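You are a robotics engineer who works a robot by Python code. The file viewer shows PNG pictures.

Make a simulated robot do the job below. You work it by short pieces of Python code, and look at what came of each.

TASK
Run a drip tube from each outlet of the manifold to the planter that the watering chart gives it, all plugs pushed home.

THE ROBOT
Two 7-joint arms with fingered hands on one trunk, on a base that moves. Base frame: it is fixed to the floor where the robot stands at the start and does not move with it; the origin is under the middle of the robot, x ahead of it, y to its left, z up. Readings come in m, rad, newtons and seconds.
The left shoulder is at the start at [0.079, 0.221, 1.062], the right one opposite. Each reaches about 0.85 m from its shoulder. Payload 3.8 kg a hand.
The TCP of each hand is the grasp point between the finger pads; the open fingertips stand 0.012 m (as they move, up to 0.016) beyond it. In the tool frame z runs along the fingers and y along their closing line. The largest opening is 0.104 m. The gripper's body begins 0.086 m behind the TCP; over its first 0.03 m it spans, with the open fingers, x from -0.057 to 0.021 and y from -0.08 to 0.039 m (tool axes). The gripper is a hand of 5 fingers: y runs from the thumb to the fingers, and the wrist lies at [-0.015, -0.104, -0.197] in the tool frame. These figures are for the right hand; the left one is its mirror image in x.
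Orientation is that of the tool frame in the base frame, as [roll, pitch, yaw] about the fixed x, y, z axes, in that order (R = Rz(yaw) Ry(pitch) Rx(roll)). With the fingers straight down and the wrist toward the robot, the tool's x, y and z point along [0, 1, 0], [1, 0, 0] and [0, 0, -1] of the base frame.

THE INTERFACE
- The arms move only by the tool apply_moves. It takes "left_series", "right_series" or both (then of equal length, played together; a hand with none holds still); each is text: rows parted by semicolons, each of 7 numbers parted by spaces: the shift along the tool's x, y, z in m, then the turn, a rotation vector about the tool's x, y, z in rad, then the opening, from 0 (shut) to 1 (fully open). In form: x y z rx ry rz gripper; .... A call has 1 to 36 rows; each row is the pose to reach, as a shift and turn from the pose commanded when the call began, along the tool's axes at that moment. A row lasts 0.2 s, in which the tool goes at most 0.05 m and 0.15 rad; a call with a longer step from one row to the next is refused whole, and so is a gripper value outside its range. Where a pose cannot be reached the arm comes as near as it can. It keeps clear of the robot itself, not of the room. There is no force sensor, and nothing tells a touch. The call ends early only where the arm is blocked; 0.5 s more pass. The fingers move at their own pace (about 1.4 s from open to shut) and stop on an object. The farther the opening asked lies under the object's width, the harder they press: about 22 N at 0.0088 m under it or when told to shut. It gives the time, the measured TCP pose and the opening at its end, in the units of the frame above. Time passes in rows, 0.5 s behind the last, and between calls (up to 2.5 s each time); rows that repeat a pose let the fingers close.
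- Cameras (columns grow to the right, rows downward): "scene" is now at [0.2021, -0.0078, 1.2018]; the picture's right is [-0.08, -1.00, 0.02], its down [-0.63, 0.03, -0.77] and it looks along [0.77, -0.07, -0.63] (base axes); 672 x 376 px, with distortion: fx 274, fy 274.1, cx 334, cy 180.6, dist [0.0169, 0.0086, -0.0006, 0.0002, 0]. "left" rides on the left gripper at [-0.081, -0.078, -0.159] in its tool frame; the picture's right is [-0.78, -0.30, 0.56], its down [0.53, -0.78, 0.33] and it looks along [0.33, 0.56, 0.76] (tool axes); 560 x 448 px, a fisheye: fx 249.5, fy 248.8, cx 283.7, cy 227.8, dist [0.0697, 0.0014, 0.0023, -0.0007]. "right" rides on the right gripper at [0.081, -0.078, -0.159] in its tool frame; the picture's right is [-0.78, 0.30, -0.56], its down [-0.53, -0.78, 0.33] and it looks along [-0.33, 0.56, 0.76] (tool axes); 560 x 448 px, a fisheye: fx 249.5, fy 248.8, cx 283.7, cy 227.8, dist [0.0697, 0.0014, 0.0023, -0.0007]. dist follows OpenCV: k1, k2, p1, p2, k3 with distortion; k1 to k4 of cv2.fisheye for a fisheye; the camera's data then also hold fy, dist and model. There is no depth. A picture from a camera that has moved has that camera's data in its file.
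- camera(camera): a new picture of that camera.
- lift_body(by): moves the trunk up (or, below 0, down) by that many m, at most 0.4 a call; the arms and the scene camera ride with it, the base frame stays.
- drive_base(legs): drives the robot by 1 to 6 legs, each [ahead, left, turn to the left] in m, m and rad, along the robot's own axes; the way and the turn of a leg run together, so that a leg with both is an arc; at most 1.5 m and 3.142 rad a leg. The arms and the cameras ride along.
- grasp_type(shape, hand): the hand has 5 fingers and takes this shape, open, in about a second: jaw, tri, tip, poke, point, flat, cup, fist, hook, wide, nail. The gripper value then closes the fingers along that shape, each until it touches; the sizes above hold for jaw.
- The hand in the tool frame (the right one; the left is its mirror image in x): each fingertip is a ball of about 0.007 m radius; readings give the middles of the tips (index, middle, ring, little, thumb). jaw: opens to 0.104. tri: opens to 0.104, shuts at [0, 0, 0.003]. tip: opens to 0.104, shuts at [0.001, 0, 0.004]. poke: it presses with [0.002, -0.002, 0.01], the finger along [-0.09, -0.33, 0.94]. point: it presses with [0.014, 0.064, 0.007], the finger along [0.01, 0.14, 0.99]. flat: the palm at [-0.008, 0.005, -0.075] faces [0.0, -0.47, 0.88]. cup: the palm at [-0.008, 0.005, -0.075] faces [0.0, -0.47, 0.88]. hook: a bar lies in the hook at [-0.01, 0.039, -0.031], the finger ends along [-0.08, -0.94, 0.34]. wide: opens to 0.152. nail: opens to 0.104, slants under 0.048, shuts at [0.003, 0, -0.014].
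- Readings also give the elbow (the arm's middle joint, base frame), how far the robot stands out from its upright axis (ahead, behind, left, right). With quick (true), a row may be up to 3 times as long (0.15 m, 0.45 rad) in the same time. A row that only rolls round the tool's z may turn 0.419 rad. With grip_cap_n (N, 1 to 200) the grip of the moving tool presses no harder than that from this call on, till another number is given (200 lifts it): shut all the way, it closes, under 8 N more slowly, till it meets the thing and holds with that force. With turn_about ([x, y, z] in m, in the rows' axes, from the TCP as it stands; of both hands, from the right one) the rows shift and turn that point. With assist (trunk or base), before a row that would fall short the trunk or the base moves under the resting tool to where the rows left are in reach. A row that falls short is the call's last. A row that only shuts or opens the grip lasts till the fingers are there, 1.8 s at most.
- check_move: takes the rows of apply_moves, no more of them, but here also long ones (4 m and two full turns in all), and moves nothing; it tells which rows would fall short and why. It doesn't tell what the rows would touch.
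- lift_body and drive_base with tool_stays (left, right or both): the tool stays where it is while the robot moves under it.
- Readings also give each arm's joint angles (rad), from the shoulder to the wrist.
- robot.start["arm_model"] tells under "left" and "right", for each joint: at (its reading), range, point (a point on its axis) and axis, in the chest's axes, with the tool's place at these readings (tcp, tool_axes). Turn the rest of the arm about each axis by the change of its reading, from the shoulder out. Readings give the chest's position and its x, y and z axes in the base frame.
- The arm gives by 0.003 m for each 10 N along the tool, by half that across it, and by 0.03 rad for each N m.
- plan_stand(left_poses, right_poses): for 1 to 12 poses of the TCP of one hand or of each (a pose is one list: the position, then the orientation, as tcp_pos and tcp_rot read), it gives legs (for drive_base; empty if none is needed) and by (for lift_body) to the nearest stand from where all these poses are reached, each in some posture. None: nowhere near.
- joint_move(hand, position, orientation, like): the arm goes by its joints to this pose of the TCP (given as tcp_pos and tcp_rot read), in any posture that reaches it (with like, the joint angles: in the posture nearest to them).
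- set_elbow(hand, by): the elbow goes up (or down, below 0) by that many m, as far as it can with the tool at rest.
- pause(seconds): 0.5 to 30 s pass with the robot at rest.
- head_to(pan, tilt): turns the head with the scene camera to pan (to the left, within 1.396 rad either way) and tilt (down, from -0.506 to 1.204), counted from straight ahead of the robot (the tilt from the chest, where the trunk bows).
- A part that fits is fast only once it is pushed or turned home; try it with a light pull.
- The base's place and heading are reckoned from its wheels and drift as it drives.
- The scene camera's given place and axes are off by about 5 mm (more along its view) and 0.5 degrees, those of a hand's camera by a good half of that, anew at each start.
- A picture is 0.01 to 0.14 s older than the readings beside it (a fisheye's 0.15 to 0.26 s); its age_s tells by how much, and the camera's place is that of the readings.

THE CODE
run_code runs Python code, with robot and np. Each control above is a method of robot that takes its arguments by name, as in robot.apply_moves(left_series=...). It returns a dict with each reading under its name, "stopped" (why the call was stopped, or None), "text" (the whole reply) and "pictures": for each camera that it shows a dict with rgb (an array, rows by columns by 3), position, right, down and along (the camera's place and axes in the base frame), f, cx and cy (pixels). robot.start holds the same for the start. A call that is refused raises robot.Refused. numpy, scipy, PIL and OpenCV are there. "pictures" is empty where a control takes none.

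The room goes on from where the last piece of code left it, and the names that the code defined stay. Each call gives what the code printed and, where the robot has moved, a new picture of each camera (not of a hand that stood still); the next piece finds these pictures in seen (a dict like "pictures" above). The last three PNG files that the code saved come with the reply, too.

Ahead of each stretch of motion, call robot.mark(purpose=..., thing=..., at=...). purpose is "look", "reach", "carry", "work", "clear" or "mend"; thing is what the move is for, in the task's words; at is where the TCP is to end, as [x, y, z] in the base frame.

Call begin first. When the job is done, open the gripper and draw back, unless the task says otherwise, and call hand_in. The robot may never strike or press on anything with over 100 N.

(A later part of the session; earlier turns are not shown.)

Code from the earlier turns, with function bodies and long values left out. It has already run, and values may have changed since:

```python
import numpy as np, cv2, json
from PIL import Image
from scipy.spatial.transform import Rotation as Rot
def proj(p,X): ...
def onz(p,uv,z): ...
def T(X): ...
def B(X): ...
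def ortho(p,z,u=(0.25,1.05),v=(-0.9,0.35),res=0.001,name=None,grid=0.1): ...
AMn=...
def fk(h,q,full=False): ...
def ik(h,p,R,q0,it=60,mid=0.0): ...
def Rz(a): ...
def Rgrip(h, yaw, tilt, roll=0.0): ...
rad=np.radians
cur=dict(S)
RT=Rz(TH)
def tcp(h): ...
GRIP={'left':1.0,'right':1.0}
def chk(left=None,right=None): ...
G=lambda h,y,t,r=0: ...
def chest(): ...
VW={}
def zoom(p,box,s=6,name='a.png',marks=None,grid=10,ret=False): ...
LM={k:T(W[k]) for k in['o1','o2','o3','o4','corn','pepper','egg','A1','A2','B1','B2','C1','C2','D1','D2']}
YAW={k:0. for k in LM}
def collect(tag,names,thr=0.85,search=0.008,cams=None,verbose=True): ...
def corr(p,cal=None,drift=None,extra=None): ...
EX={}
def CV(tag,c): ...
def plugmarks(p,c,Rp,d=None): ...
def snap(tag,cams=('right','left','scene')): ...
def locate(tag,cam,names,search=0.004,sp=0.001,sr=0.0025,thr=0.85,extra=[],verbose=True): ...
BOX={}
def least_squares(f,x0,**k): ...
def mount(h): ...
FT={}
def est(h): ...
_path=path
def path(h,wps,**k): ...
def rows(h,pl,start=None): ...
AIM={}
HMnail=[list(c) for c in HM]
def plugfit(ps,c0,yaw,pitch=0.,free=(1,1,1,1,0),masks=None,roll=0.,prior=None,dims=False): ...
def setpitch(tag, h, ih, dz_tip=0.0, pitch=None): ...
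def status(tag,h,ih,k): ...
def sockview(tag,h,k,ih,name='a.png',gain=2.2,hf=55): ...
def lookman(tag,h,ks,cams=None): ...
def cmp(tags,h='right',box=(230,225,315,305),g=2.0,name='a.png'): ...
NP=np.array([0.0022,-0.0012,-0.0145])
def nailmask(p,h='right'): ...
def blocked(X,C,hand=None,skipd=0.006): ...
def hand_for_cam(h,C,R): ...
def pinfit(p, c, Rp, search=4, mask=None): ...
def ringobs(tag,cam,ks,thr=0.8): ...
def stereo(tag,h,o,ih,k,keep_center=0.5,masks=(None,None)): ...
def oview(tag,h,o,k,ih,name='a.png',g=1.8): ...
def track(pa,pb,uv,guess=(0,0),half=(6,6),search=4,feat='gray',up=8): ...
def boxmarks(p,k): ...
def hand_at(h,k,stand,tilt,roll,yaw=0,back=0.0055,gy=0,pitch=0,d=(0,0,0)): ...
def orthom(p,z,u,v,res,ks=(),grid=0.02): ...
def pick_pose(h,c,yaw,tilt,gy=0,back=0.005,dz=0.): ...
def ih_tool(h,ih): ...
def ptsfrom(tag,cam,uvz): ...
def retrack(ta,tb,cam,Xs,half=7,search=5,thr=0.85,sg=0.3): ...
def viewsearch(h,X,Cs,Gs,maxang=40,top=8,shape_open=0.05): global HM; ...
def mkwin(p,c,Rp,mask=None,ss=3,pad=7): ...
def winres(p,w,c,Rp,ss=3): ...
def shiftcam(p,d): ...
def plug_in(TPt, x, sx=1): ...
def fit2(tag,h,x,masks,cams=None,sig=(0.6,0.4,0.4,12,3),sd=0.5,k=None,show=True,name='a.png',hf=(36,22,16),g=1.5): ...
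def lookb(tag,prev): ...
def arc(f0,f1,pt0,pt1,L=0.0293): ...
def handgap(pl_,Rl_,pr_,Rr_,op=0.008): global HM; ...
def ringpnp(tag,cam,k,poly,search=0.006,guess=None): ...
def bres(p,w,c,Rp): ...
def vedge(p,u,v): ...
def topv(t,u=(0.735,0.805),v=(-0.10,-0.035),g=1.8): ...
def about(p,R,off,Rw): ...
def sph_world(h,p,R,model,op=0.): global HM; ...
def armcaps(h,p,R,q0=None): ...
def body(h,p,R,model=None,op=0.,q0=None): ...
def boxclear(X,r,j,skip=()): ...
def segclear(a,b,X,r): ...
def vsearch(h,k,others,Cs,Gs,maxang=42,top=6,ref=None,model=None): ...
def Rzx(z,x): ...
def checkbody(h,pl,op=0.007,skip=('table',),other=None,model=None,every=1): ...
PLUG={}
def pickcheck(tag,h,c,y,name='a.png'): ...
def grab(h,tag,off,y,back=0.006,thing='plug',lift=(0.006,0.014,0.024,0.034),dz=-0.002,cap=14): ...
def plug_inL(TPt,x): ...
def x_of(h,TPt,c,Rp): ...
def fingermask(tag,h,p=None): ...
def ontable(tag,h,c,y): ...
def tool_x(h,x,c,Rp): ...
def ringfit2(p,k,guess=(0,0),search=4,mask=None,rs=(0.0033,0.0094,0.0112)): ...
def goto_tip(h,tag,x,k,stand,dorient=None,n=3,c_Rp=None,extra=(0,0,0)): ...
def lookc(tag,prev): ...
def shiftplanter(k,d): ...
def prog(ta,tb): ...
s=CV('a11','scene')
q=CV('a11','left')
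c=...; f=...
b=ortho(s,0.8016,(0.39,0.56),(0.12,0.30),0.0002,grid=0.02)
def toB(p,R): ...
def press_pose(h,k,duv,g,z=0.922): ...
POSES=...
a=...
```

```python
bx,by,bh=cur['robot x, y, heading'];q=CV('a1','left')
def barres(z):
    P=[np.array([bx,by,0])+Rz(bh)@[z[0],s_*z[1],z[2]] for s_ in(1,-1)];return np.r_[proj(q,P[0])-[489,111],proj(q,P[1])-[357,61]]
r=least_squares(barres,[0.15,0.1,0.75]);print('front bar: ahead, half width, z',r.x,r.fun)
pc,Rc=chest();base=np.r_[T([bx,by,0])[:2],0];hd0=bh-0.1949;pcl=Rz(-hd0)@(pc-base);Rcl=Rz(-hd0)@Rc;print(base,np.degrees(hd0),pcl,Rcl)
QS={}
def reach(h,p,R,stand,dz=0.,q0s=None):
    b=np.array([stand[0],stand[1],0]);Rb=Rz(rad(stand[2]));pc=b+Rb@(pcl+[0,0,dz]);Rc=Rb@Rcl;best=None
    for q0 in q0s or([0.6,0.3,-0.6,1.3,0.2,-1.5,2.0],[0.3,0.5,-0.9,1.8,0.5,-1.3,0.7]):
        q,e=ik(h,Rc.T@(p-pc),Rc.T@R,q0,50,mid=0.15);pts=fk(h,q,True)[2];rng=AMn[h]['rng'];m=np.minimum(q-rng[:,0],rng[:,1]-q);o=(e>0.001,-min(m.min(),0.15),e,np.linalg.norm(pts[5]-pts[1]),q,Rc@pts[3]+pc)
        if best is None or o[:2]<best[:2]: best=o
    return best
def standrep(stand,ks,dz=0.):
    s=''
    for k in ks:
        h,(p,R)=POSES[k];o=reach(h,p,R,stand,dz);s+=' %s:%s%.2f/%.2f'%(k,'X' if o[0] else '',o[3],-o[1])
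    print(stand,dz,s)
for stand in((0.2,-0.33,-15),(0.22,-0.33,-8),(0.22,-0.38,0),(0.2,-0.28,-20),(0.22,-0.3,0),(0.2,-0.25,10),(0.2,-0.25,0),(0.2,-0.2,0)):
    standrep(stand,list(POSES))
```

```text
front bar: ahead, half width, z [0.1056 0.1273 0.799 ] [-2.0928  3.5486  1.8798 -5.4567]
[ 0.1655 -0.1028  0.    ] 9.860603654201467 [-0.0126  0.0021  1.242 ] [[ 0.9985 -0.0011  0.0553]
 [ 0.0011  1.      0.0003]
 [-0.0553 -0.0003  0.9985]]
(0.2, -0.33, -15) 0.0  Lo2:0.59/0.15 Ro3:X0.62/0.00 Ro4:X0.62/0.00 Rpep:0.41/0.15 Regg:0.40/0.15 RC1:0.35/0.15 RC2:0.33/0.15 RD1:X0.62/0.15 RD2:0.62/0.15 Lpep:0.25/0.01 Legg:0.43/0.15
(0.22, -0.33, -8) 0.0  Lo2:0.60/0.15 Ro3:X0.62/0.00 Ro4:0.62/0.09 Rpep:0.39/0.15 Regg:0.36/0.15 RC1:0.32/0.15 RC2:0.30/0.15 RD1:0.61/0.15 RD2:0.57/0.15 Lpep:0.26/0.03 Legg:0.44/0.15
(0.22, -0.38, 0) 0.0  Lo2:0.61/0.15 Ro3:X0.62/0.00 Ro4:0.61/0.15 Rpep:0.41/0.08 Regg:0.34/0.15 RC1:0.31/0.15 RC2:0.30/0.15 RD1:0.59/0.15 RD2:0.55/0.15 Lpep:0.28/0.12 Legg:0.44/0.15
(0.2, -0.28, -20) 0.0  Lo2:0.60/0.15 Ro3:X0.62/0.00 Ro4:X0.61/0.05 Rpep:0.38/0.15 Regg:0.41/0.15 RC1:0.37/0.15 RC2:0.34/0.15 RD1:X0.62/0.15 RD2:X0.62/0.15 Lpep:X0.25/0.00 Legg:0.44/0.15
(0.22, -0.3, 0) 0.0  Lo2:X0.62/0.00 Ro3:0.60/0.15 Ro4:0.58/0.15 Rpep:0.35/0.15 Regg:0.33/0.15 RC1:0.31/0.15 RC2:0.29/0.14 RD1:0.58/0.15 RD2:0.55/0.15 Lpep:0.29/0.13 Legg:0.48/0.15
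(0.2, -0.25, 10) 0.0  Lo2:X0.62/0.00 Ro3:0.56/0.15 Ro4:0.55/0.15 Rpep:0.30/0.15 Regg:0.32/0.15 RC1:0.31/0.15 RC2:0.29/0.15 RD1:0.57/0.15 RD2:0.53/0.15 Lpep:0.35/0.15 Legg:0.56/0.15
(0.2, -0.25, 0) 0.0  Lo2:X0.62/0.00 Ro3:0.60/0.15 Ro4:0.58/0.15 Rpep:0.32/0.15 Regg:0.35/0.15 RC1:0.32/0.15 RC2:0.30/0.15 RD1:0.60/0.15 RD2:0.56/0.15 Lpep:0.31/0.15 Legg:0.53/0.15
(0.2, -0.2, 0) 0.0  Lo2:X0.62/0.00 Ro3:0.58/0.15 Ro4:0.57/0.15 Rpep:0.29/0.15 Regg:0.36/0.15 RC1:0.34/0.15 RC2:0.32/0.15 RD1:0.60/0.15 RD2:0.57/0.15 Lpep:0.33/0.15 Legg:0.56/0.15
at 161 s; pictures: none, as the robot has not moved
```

```python
HMnail=[list(map(list,c)) for c in HMnail]
for j in(2,3,4):
    for i in(1,2): HMnail[j][i][2]-=0.005
HMnail[2][3][2]=-0.057;HM=HMnail
print({k:(np.round(v[0],3).tolist(),np.round(v[1],3).tolist()) for k,v in BOX.items() if k in('man','valve','egg','eggplant','pepperplant')})
for k in('D1','D2','C1','C2'):
    print(k,[(t,boxclear(*sph_world('right',*pick_pose('right',*PLUG[k],t),HMnail,0.006),('table',))) for t in(0,12,24)])
us=np.arange(0.83,0.655,-0.015);vs=np.arange(-0.24,-0.50,-0.02)
for hd in(60,90,113,140):
    print('heading',hd,'  v:',' '.join('%5.2f'%v for v in vs))
    for u in us:
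        print('   u %.3f      '%u,' '.join('%5d'%round(1000*max(boxclear(*sph_world('right',*pick_pose('right',[u,v,0.8065],rad(hd),t),HMnail,0.006),('table',))[0] for t in(5,15,25,35))) for v in vs))
Image.fromarray(ortho(CV('b24','left'),0.804,(0.62,0.98),(-0.72,-0.15),0.0004,grid=0.05)).save('a.png')
```

```text
{'pepperplant': ([0.58, -0.284, 0.965], [0.04, 0.04, 0.04]), 'egg': ([0.707, -0.523, 0.862], [0.066, 0.066, 0.062]), 'eggplant': ([0.706, -0.524, 0.965], [0.04, 0.04, 0.04]), 'man': ([0.899, -0.284, 0.849], [0.035, 0.106, 0.048]), 'valve': ([0.909, -0.284, 0.94], [0.015, 0.015, 0.04])}
D1 [(0, (-0.0039, 'man', 'ring')), (12, (-0.0107, 'eggrim', 'wrist')), (24, (-0.0242, 'eggrim', 'wrist'))]
D2 [(0, (0.0018, 'eggrim', 'wrist')), (12, (-0.024, 'eggrim', 'wrist')), (24, (-0.052, 'eggplant', 'wrist'))]
C1 [(0, (0.0635, 'pepperrim', 'camera')), (12, (0.0742, 'egg', 'index')), (24, (0.0751, 'egg', 'index'))]
C2 [(0, (0.0909, 'pepper', 'index')), (12, (0.103, 'pepper', 'index')), (24, (0.1038, 'pepper', 'index'))]
heading 60   v: -0.24 -0.26 -0.28 -0.30 -0.32 -0.34 -0.36 -0.38 -0.40 -0.42 -0.44 -0.46 -0.48
   u 0.830          -8    -8    -8    -8    -8    -8    -5     5     9    -5   -25   -34   -34
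   u 0.815           6     6     6     6     6     8     6     9     0   -13   -24   -34   -34
   u 0.800          18    18    18    17    17    17    17     8    -9   -22   -32   -36   -36
   u 0.785          22    21    21    21    21    21    19     1   -14   -26   -39   -44   -44
   u 0.770          10     6     6     6     6     6     8    -1   -20   -32   -44   -51   -52
   u 0.755          -2    -9    -9    -9    -9     4     6     0   -20   -37   -51   -56   -56
   u 0.740         -14   -24   -24   -24   -16     4     7    -4   -18   -38   -54   -62   -63
   u 0.725         -26   -34   -39   -36   -16    -7     4    -5   -17   -37   -57   -68   -64
   u 0.710         -34   -39   -49   -36   -25   -16    -7    -4   -16   -36   -55   -68   -71
   u 0.695         -34   -43   -49   -42   -34   -27    -7    -8   -14   -34   -52   -60   -69
   u 0.680         -36   -47   -49   -49   -41   -27    -9   -12   -14   -33   -42   -56   -63
   u 0.665         -41   -47   -50   -48   -47   -27   -10   -11   -20   -28   -38   -46   -53
heading 90   v: -0.24 -0.26 -0.28 -0.30 -0.32 -0.34 -0.36 -0.38 -0.40 -0.42 -0.44 -0.46 -0.48
   u 0.830         -20   -20   -20   -20   -20   -20   -20   -18   -18   -31   -33   -45   -42
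   u 0.815          -5    -5    -5    -5    -5    -5    -5    -5   -18   -34   -34   -50   -49
   u 0.800          10    10    10    10    10    10    10     4   -16   -34   -34   -50   -49
   u 0.785          25    25    25    25    25    25    22     3   -15   -34   -35   -50   -49
   u 0.770          12    12    15    16    18    23    21     1   -19   -34   -40   -48   -52
   u 0.755          -4    -3     7     7    17    23    21     1   -19   -36   -45   -46   -54
   u 0.740         -18   -18    -2     5    12    12    12     2   -18   -37   -52   -52   -52
   u 0.725         -32   -26    -9    -3    -4     0    -3    -4   -17   -36   -55   -58   -61
   u 0.710         -39   -30   -18   -18    -6   -11   -16   -11   -16   -36   -55   -61   -65
   u 0.695         -43   -34   -34   -21    -4   -12   -13   -10   -14   -34   -54   -69   -64
   u 0.680         -49   -41   -41   -21   -16   -10    -6    -6   -13   -33   -53   -65   -70
   u 0.665         -52   -50   -41   -32   -25   -10     2    -3   -12   -32   -52   -58   -65
heading 113   v: -0.24 -0.26 -0.28 -0.30 -0.32 -0.34 -0.36 -0.38 -0.40 -0.42 -0.44 -0.46 -0.48
   u 0.830         -20   -20   -20   -20   -20   -20   -18   -18   -17   -18   -19   -20   -10
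   u 0.815          -5    -5    -5    -5    -5    -5    -5   -19   -29   -31   -32   -32   -22
   u 0.800          10    10    10    10    10    10     0   -18   -34   -39   -39   -38   -37
   u 0.785          25    25    25    25    25    20     2   -17   -34   -47   -46   -47   -48
   u 0.770          35    35    35    33    22    21     3   -16   -34   -48   -49   -53   -45
   u 0.755          26    30    22    20    17     8     4   -15   -33   -46   -49   -52   -51
   u 0.740          22    17    17     8     5     0    -4   -13   -32   -39   -52   -56   -61
   u 0.725           9    10     2     2    -7    -2   -13   -12   -31   -36   -48   -50   -61
   u 0.710          -4    -1    -5   -12    -6    -6   -13   -11   -30   -35   -52   -55   -61
   u 0.695         -16   -16    -8   -18    -5    -6   -13   -10   -28   -34   -52   -60   -65
   u 0.680         -31   -30   -10   -17    -8    -6   -12    -8   -27   -34   -52   -64   -64
   u 0.665         -46   -30   -21   -22   -16    -6   -11    -6   -24   -31   -50   -63   -70
heading 140   v: -0.24 -0.26 -0.28 -0.30 -0.32 -0.34 -0.36 -0.38 -0.40 -0.42 -0.44 -0.46 -0.48
   u 0.830         -37   -37   -37   -37   -37   -35   -27   -18    -9    -6    14    26    26
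   u 0.815         -22   -22   -22   -22   -22   -22   -19   -12    -2     1    11    11    11
   u 0.800          -7    -7    -7    -7    -7    -7   -10    -6    -4    -4    -4    -4    -4
   u 0.785           8     8     8     8     8     2    -5    -3   -14   -19   -19   -19   -19
   u 0.770          22    22    21    21    20     4   -10   -12   -25   -34   -34   -34   -26
   u 0.755          30    30    30    18    14     4   -16   -26   -29   -39   -47   -46   -35
   u 0.740          38    26    15    19     3     4   -16   -36   -41   -47   -49   -46   -47
   u 0.725          24    24    12     7     4     4   -16   -36   -49   -49   -49   -57   -58
   u 0.710          20     8    13    -1     5     4   -16   -36   -46   -54   -52   -57   -68
   u 0.695          17     3     1     0     5     5   -14   -29   -37   -44   -47   -52   -61
   u 0.680           2     4    -5     1     5    10    -7   -23   -34   -35   -44   -56   -61
   u 0.665         -13    -9    -9   -10    -4     4    -6   -22   -34   -34   -44   -54   -64
at 161 s; pictures: a.png
```

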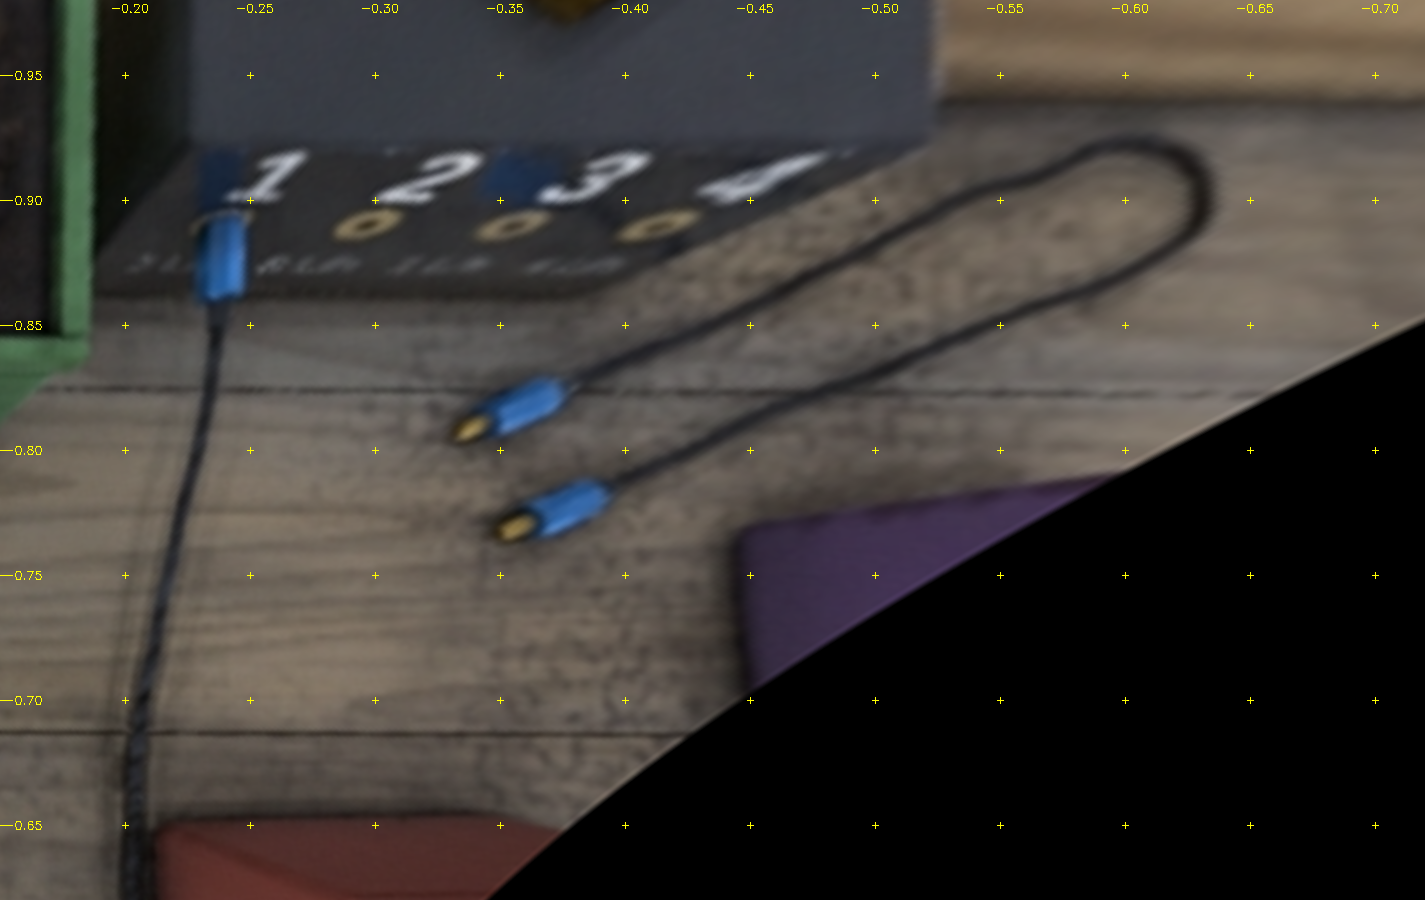

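```python
import inspect
snap('r0');FT['r0']={x:np.array(cur[x+'_fingertips']) for x in('left','right')}
p=VW['r0']['scene'];Image.fromarray(p['rgb']).resize((1344,752),Image.BICUBIC).save('a.png')
Image.fromarray(np.hstack([VW['r0'][c]['rgb'] for c in('left','right')])).resize((1680,672),Image.BICUBIC).save('b.png')
for h in('left','right'): print(h,tcp(h)[0],est(h)[0],AIM[h][0],np.round(cur[h+'_joint angles'],2))
print({k:v for k,v in cur.items() if 'finger' not in k})
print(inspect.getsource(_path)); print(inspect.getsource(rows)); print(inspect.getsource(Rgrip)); print(POSES.keys())
```

```text
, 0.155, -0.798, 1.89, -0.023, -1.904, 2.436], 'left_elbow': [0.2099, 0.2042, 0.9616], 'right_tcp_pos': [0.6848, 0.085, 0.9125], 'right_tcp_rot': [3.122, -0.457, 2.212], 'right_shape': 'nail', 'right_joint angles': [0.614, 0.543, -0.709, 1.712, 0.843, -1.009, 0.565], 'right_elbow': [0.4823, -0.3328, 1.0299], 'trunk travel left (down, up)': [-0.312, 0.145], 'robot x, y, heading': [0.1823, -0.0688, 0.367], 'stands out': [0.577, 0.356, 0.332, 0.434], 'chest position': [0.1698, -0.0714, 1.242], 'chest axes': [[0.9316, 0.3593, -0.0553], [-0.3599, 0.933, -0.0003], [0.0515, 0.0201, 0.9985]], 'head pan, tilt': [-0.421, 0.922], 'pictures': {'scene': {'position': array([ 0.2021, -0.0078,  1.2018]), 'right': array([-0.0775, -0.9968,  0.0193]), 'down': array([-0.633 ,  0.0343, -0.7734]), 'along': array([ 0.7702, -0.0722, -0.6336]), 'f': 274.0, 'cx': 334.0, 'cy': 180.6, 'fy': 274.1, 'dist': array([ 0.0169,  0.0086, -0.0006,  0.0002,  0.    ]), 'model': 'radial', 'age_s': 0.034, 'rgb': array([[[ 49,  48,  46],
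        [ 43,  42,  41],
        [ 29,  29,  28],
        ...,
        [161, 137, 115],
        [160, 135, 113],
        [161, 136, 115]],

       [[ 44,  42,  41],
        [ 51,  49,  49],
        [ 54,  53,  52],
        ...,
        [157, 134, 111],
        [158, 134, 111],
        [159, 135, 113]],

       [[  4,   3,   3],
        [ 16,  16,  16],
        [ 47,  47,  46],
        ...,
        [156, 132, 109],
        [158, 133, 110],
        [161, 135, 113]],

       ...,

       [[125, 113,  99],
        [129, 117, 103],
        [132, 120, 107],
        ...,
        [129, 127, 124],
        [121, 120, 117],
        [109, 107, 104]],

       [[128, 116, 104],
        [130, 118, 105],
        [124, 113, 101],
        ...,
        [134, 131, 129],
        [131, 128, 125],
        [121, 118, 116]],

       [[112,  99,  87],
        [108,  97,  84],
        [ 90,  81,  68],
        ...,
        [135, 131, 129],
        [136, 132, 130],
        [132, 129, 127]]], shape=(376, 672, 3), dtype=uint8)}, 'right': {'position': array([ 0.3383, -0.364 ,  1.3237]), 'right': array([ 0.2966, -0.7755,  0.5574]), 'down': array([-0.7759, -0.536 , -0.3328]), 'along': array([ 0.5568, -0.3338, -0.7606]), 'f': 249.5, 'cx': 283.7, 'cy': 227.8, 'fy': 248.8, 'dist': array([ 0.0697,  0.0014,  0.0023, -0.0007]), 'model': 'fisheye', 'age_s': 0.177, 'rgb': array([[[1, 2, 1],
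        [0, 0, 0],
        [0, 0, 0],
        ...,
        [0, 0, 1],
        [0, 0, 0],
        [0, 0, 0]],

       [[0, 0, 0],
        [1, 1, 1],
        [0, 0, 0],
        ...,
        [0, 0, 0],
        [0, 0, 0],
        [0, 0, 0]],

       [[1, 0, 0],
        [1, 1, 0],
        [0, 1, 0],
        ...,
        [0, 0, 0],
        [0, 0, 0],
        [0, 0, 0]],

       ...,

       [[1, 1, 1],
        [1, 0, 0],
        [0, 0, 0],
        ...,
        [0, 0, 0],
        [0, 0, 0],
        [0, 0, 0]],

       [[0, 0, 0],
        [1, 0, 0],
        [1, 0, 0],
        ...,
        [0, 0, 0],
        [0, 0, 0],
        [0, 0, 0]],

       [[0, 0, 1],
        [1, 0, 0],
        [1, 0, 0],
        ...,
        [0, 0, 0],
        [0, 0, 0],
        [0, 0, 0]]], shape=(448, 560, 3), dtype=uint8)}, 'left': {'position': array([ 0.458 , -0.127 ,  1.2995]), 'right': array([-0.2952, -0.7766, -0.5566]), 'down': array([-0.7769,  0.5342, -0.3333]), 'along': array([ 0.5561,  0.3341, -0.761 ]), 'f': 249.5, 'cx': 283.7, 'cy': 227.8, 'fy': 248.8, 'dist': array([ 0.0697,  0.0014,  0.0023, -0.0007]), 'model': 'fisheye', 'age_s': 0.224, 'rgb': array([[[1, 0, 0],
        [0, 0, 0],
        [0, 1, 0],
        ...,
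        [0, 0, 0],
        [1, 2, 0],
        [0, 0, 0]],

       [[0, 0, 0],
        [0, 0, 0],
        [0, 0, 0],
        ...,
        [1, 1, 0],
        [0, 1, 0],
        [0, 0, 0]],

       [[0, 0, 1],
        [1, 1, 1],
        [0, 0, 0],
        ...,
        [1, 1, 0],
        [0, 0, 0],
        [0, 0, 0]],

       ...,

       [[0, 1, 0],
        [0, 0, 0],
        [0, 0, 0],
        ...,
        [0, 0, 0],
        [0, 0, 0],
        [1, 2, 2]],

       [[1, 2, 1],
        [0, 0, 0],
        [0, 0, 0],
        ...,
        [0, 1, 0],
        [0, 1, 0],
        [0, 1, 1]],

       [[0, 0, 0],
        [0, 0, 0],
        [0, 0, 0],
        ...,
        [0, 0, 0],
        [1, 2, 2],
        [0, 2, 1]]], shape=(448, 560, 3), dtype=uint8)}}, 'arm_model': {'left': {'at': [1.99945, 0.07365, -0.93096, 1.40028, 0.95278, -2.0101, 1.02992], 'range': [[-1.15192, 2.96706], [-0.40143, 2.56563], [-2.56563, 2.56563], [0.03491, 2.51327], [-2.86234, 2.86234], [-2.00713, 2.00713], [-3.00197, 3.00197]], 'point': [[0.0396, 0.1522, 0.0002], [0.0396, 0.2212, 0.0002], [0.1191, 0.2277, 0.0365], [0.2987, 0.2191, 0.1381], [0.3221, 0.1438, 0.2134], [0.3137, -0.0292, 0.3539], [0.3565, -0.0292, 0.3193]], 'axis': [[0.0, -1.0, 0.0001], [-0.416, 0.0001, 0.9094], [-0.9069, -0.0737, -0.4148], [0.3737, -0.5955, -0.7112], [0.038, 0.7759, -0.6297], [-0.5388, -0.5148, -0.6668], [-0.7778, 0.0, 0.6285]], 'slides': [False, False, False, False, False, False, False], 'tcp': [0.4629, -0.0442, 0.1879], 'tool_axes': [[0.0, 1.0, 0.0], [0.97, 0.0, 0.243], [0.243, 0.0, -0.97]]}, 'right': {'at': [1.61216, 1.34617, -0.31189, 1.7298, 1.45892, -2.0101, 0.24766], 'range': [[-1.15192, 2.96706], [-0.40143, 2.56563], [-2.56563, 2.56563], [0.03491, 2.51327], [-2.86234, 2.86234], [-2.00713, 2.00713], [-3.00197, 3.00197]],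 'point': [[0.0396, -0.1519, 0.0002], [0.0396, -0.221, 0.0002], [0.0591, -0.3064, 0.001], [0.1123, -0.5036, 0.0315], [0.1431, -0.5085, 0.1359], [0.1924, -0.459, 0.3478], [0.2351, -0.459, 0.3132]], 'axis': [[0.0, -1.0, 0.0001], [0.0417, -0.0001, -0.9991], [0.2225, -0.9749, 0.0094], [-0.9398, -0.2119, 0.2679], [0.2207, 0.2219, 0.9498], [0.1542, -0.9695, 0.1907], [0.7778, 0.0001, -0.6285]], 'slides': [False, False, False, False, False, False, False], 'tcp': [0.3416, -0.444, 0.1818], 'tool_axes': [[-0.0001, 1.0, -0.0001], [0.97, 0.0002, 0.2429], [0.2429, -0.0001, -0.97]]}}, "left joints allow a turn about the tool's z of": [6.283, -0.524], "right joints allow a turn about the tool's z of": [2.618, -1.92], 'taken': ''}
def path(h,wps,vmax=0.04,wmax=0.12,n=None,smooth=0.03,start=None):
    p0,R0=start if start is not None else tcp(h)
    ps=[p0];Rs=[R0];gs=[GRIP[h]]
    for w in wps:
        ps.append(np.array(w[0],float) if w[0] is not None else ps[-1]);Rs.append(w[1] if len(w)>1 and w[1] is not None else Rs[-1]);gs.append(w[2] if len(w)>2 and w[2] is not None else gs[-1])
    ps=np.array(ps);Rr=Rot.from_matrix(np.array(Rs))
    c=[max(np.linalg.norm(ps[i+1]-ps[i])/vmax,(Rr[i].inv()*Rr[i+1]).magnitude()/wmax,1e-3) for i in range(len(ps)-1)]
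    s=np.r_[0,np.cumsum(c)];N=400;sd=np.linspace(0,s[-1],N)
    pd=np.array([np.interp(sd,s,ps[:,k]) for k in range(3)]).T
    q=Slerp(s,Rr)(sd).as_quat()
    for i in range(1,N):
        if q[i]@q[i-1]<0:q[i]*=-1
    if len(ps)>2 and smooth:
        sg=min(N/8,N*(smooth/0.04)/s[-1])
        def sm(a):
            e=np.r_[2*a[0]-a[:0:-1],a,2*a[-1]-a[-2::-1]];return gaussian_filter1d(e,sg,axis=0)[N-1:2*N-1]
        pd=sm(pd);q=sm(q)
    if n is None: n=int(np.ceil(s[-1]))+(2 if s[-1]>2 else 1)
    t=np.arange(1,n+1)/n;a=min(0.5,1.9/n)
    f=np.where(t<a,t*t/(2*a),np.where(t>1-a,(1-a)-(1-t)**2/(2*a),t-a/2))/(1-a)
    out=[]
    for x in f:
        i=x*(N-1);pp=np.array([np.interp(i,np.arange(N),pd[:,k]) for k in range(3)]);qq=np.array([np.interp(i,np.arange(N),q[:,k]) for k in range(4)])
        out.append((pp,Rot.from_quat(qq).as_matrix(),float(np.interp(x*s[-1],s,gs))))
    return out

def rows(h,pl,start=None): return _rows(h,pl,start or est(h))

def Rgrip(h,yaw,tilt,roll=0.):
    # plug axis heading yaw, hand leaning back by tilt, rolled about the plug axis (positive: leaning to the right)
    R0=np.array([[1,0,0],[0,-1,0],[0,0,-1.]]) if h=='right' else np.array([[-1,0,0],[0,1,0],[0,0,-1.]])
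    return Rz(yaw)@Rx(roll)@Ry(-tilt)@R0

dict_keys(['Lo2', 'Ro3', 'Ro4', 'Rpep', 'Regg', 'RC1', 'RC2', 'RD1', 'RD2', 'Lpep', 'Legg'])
at 164 s; pictures: a.png, b.png
```

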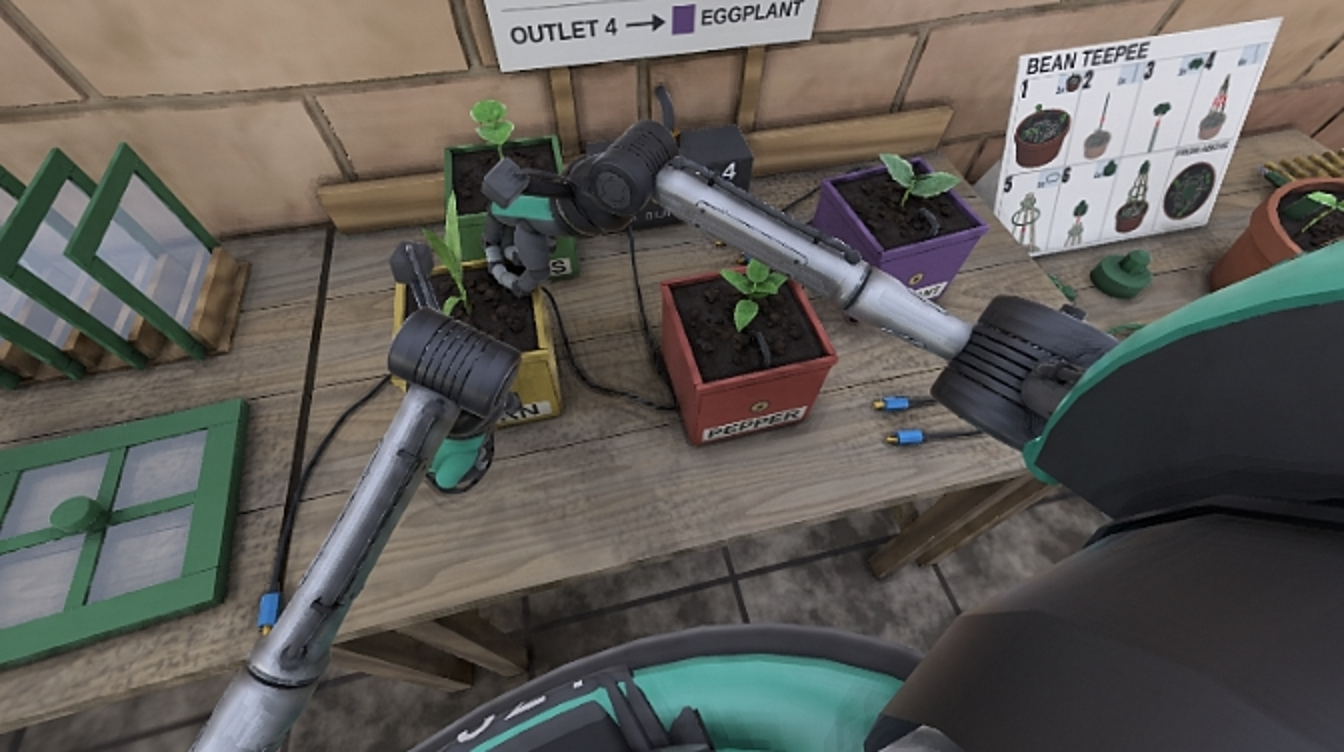

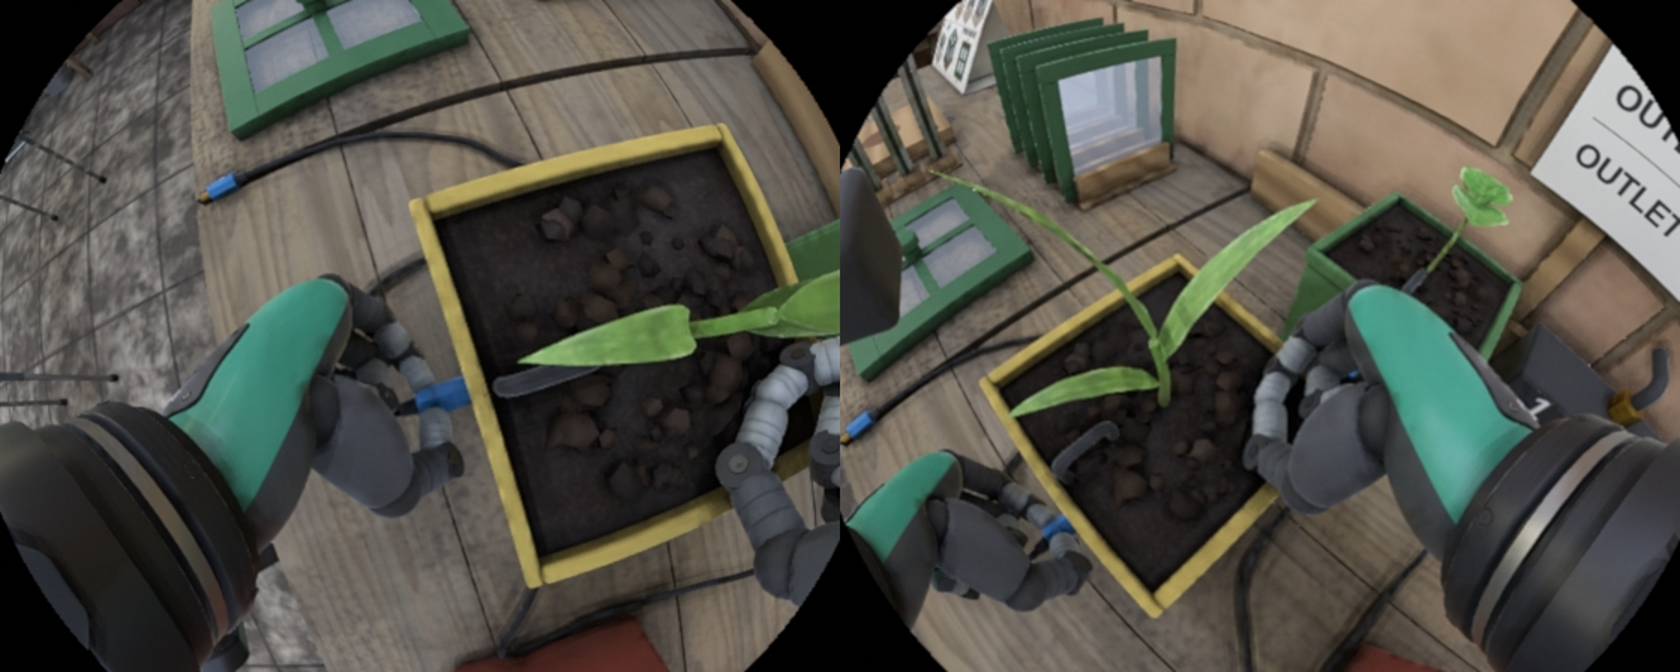

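```python
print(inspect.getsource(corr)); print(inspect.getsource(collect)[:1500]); print({k:np.round(v,4).tolist() for k,v in LM.items()}); print(PLUG)
for c in('left','scene'):
    p=corr(VW['r0'][c]);f=plugfit([p],[0.443,0.199,0.8066],np.pi,free=(1,1,0,1,0));print(c,f[0],np.degrees(f[1]),f[-1])
p=corr(VW['r0']['left']);f=plugfit([p],[0.443,0.199,0.8066],np.pi,free=(1,1,0,1,0));u=np.round(proj(p,B(f[0]))).astype(int)
zoom(p,(u[0]-30,u[1]-60,u[0]+90,u[1]+30),8,marks=plugmarks(p,f[0],Rz(f[1])))
print(list(EX.items())[-6:])
```

```text
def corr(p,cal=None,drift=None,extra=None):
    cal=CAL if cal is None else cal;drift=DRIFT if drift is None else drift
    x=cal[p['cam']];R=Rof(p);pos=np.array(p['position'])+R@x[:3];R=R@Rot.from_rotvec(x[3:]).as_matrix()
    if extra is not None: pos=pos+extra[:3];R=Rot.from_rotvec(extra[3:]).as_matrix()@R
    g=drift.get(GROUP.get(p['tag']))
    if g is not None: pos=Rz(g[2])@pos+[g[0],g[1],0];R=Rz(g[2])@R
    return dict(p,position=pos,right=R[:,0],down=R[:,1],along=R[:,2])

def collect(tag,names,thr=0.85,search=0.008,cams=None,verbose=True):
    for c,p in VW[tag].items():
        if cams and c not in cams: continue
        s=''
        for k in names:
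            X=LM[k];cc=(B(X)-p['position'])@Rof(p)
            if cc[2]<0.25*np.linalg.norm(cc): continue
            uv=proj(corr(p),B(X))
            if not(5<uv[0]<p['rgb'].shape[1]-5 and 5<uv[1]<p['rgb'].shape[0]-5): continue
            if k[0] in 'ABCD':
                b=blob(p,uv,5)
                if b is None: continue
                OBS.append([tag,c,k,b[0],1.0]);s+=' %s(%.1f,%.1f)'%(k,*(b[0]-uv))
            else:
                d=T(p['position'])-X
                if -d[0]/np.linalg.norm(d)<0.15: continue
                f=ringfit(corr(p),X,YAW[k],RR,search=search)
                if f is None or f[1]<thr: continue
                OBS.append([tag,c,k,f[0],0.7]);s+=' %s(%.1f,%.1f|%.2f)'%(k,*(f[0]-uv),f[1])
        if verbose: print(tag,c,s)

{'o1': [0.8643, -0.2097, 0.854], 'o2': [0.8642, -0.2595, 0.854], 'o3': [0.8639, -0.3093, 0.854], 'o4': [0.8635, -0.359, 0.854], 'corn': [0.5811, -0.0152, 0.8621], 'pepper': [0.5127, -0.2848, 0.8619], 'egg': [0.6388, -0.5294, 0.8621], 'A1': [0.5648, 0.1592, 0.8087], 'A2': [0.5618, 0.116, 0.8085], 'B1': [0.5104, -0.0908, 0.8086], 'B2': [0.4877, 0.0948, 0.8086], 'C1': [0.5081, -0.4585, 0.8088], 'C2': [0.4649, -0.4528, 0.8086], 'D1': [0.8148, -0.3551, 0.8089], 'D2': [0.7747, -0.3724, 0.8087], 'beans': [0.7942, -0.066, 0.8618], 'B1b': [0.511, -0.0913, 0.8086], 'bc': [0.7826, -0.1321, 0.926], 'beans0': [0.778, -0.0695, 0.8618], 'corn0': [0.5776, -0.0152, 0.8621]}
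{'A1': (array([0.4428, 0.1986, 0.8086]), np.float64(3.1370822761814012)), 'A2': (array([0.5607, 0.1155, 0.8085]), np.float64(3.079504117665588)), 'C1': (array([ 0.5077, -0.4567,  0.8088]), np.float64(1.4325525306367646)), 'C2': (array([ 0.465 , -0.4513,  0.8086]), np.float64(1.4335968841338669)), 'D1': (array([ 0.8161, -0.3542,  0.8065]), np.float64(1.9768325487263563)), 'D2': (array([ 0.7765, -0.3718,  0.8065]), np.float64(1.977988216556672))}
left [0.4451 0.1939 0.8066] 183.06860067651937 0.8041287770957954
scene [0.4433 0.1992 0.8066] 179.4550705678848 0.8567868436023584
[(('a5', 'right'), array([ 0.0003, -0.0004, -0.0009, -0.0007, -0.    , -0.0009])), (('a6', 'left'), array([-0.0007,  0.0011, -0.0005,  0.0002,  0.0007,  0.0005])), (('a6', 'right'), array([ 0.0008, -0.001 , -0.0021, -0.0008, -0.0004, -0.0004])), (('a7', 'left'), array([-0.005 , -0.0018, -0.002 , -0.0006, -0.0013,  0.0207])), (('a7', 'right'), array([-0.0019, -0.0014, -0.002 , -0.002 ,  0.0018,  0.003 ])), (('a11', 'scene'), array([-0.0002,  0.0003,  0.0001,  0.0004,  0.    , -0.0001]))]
at 164 s; pictures: a.png
```

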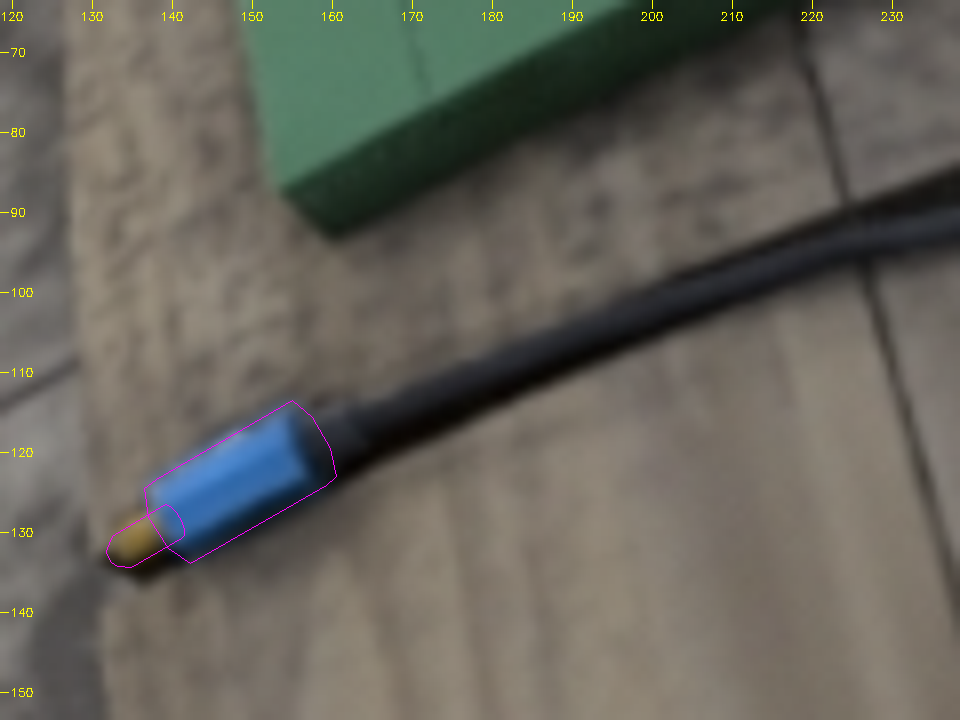

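```python
BOX['corn']=(np.array([0.650,-0.015,0.8615]),)+BOX['corn'][1:]
pl_,Rl_=est('left');pr_,Rr_=est('right')
cA,yA=np.array([0.4437,0.1975,0.8066]),rad(-180)
ph,Rh=pick_pose('left',cA,yA,20,gy=-4,back=0.005,dz=0.026)
p1=pl_-Rl_[:,2]*0.035+[-0.004,0,0]
GRIP['left']=0.22
PLl=path('left',[(p1,Rl_,0.22),([0.505,0.03,0.915],G('left',-45,20,-12),0.24),([0.47,0.14,0.90],G('left',-125,20,0),0.24),(ph+[0,0,0.015],Rh,0.24),(ph,Rh,0.24)],wmax=0.135,smooth=0.03)
GRIP['left']=0
print(len(PLl));checkbody('left',PLl,op=0.012,every=2)
chk(left=PLl)
for st in[(0.22,-0.38,0),(0.24,-0.33,0),(0.24,-0.36,0),(0.23,-0.34,-6),(0.22,-0.33,-8)]:
    for dz in(0,-0.06,-0.12): standrep(st,POSES.keys(),dz)
```

```text
29
1 [ 0.558 -0.017  0.855] [ 0.32  0.17 -0.8   1.92 -0.02 -1.92  2.43] e0.000 (0.0153, 'cornplant', 'camera') 
3 [ 0.54  -0.001  0.883] [ 0.31  0.26 -0.81  2.08  0.01 -1.97  2.32] e0.000 (0.0355, 'cornrim', 'index') 
5 [0.528 0.01  0.895] [ 0.33  0.39 -0.84  2.19  0.07 -1.91  2.15] e0.000 (0.0337, 'cornrim', 'index') 
7 [0.516 0.02  0.905] [ 0.34  0.52 -0.85  2.29  0.13 -1.83  1.97] e0.000 (0.0342, 'cornrim', 'index') 
9 [0.505 0.032 0.913] [ 0.34  0.67 -0.85  2.37  0.21 -1.7   1.78] e0.000 (0.0368, 'cornrim', 'index') 
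11 [0.498 0.051 0.912] [ 0.3   0.87 -0.78  2.42  0.35 -1.44  1.59] e0.000 (0.0405, 'cornrim', 'index') 
13 [0.492 0.072 0.909] [ 0.27  1.07 -0.72  2.41  0.54 -1.14  1.35] e0.000 (0.0464, 'cornrim', 'index') 
15 [0.485 0.092 0.907] [ 0.27  1.24 -0.71  2.37  0.78 -0.86  1.03] e0.000 (0.0543, 'cornrim', 'index') 
17 [0.479 0.112 0.904] [ 0.32  1.35 -0.74  2.28  1.13 -0.68  0.55] e0.000 (0.0646, 'cornrim', 'index') 
19 [0.472 0.132 0.901] [ 0.36  1.37 -0.76  2.18  1.54 -0.68 -0.02] e0.000 (0.0775, 'cornrim', 'index') 
21 [0.466 0.149 0.889] [ 0.38  1.31 -0.75  2.04  1.77 -0.85 -0.47] e0.000 (0.0834, 'frame', 'thumb') 
23 [0.46  0.163 0.873] [ 0.44  1.2  -0.76  1.89  1.84 -1.08 -0.77] e0.000 (0.0578, 'frame', 'thumb') 
25 [0.454 0.178 0.856] [ 0.51  1.1  -0.8   1.75  1.83 -1.3  -1.01] e0.000 (0.0339, 'frame', 'thumb') 
27 [0.448 0.191 0.836] [ 0.57  1.   -0.85  1.63  1.78 -1.48 -1.23] e0.000 (0.0105, 'frame', 'thumb') 
29 [0.446 0.197 0.818] [ 0.59  0.95 -0.89  1.56  1.74 -1.53 -1.33] e0.000 (-0.0035, 'frame', 'thumb') 
left hand would fall short: row 27, 28, 29 (row 27: joint 6, 7 at its end (1 is at the shoulder); short by 0.003 m and 2.409 rad; another posture of the arm reaches the last pose; with assist the robot looks for a place from which the rows are in reach)
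left fingertips at the last pose, as now bent (base frame): [[0.403, 0.27, 0.832], [0.427, 0.287, 0.867], [0.445, 0.292, 0.869], [0.457, 0.295, 0.87], [0.401, 0.295, 0.833]]
(0.22, -0.38, 0) 0  Lo2:0.61/0.15 Ro3:X0.62/0.00 Ro4:0.61/0.15 Rpep:0.41/0.08 Regg:0.34/0.15 RC1:0.31/0.15 RC2:0.30/0.15 RD1:0.59/0.15 RD2:0.55/0.15 Lpep:0.28/0.12 Legg:0.44/0.15
(0.22, -0.38, 0) -0.06  Lo2:0.58/0.15 Ro3:0.62/0.04 Ro4:0.59/0.15 Rpep:0.39/0.00 Regg:0.31/0.13 RC1:0.26/0.05 RC2:X0.25/0.00 RD1:0.57/0.15 RD2:0.53/0.15 Lpep:0.26/0.02 Legg:0.42/0.15
(0.22, -0.38, 0) -0.12  Lo2:0.57/0.15 Ro3:0.61/0.10 Ro4:0.58/0.15 Rpep:X0.37/0.00 Regg:X0.29/0.00 RC1:X0.25/0.00 RC2:X0.25/0.00 RD1:0.55/0.15 RD2:0.51/0.15 Lpep:X0.25/0.00 Legg:0.41/0.15
(0.24, -0.33, 0) 0  Lo2:0.61/0.15 Ro3:0.59/0.15 Ro4:0.57/0.15 Rpep:0.37/0.15 Regg:0.32/0.15 RC1:0.30/0.15 RC2:0.28/0.12 RD1:0.57/0.15 RD2:0.53/0.15 Lpep:0.27/0.06 Legg:0.45/0.15
(0.24, -0.33, 0) -0.06  Lo2:0.59/0.15 Ro3:0.58/0.15 Ro4:0.55/0.15 Rpep:0.34/0.11 Regg:0.28/0.12 RC1:X0.25/0.00 RC2:X0.25/0.00 RD1:0.54/0.15 RD2:0.50/0.15 Lpep:X0.25/0.00 Legg:0.43/0.15
(0.24, -0.33, 0) -0.12  Lo2:0.57/0.13 Ro3:0.56/0.15 Ro4:0.54/0.15 Rpep:X0.32/0.00 Regg:0.26/0.00 RC1:X0.25/0.00 RC2:X0.25/0.00 RD1:0.52/0.15 RD2:0.48/0.15 Lpep:X0.25/0.00 Legg:0.42/0.15
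(0.24, -0.36, 0) 0  Lo2:0.60/0.15 Ro3:0.61/0.12 Ro4:0.58/0.15 Rpep:0.39/0.13 Regg:0.32/0.15 RC1:0.30/0.15 RC2:0.29/0.13 RD1:0.57/0.15 RD2:0.53/0.15 Lpep:0.27/0.06 Legg:0.44/0.15
(0.24, -0.36, 0) -0.06  Lo2:0.58/0.15 Ro3:0.59/0.15 Ro4:0.57/0.15 Rpep:0.36/0.05 Regg:0.29/0.13 RC1:X0.25/0.00 RC2:X0.25/0.00 RD1:0.54/0.15 RD2:0.51/0.15 Lpep:X0.25/0.00 Legg:0.42/0.15
(0.24, -0.36, 0) -0.12  Lo2:0.56/0.15 Ro3:0.58/0.15 Ro4:0.56/0.15 Rpep:X0.35/0.00 Regg:X0.27/0.00 RC1:X0.25/0.00 RC2:X0.25/0.00 RD1:0.52/0.15 RD2:0.48/0.15 Lpep:X0.25/0.00 Legg:0.40/0.15
(0.23, -0.34, -6) 0  Lo2:0.59/0.15 Ro3:X0.62/0.00 Ro4:0.60/0.15 Rpep:0.39/0.15 Regg:0.34/0.15 RC1:0.31/0.15 RC2:0.30/0.15 RD1:0.60/0.15 RD2:0.56/0.15 Lpep:0.26/0.02 Legg:0.43/0.15
(0.23, -0.34, -6) -0.06  Lo2:0.57/0.15 Ro3:0.61/0.07 Ro4:0.59/0.15 Rpep:0.36/0.08 Regg:0.31/0.13 RC1:0.27/0.05 RC2:X0.25/0.00 RD1:0.57/0.15 RD2:0.53/0.15 Lpep:X0.25/0.00 Legg:0.41/0.15
(0.23, -0.34, -6) -0.12  Lo2:0.56/0.15 Ro3:0.60/0.12 Ro4:0.58/0.15 Rpep:X0.34/0.00 Regg:X0.29/0.00 RC1:X0.25/0.00 RC2:X0.25/0.00 RD1:0.55/0.15 RD2:0.51/0.15 Lpep:X0.25/0.00 Legg:0.40/0.15
(0.22, -0.33, -8) 0  Lo2:0.60/0.15 Ro3:X0.62/0.00 Ro4:0.62/0.09 Rpep:0.39/0.15 Regg:0.36/0.15 RC1:0.32/0.15 RC2:0.30/0.15 RD1:0.61/0.15 RD2:0.57/0.15 Lpep:0.26/0.03 Legg:0.44/0.15
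(0.22, -0.33, -8) -0.06  Lo2:0.58/0.15 Ro3:X0.62/0.00 Ro4:0.60/0.15 Rpep:0.36/0.08 Regg:0.33/0.14 RC1:0.28/0.09 RC2:0.25/0.00 RD1:0.59/0.15 RD2:0.55/0.15 Lpep:X0.25/0.00 Legg:0.42/0.15
(0.22, -0.33, -8) -0.12  Lo2:0.56/0.15 Ro3:0.61/0.06 Ro4:0.59/0.15 Rpep:X0.34/0.00 Regg:0.31/0.00 RC1:X0.25/0.00 RC2:X0.25/0.00 RD1:0.57/0.15 RD2:0.53/0.15 Lpep:X0.25/0.00 Legg:0.41/0.15
at 166 s; pictures: scene
```

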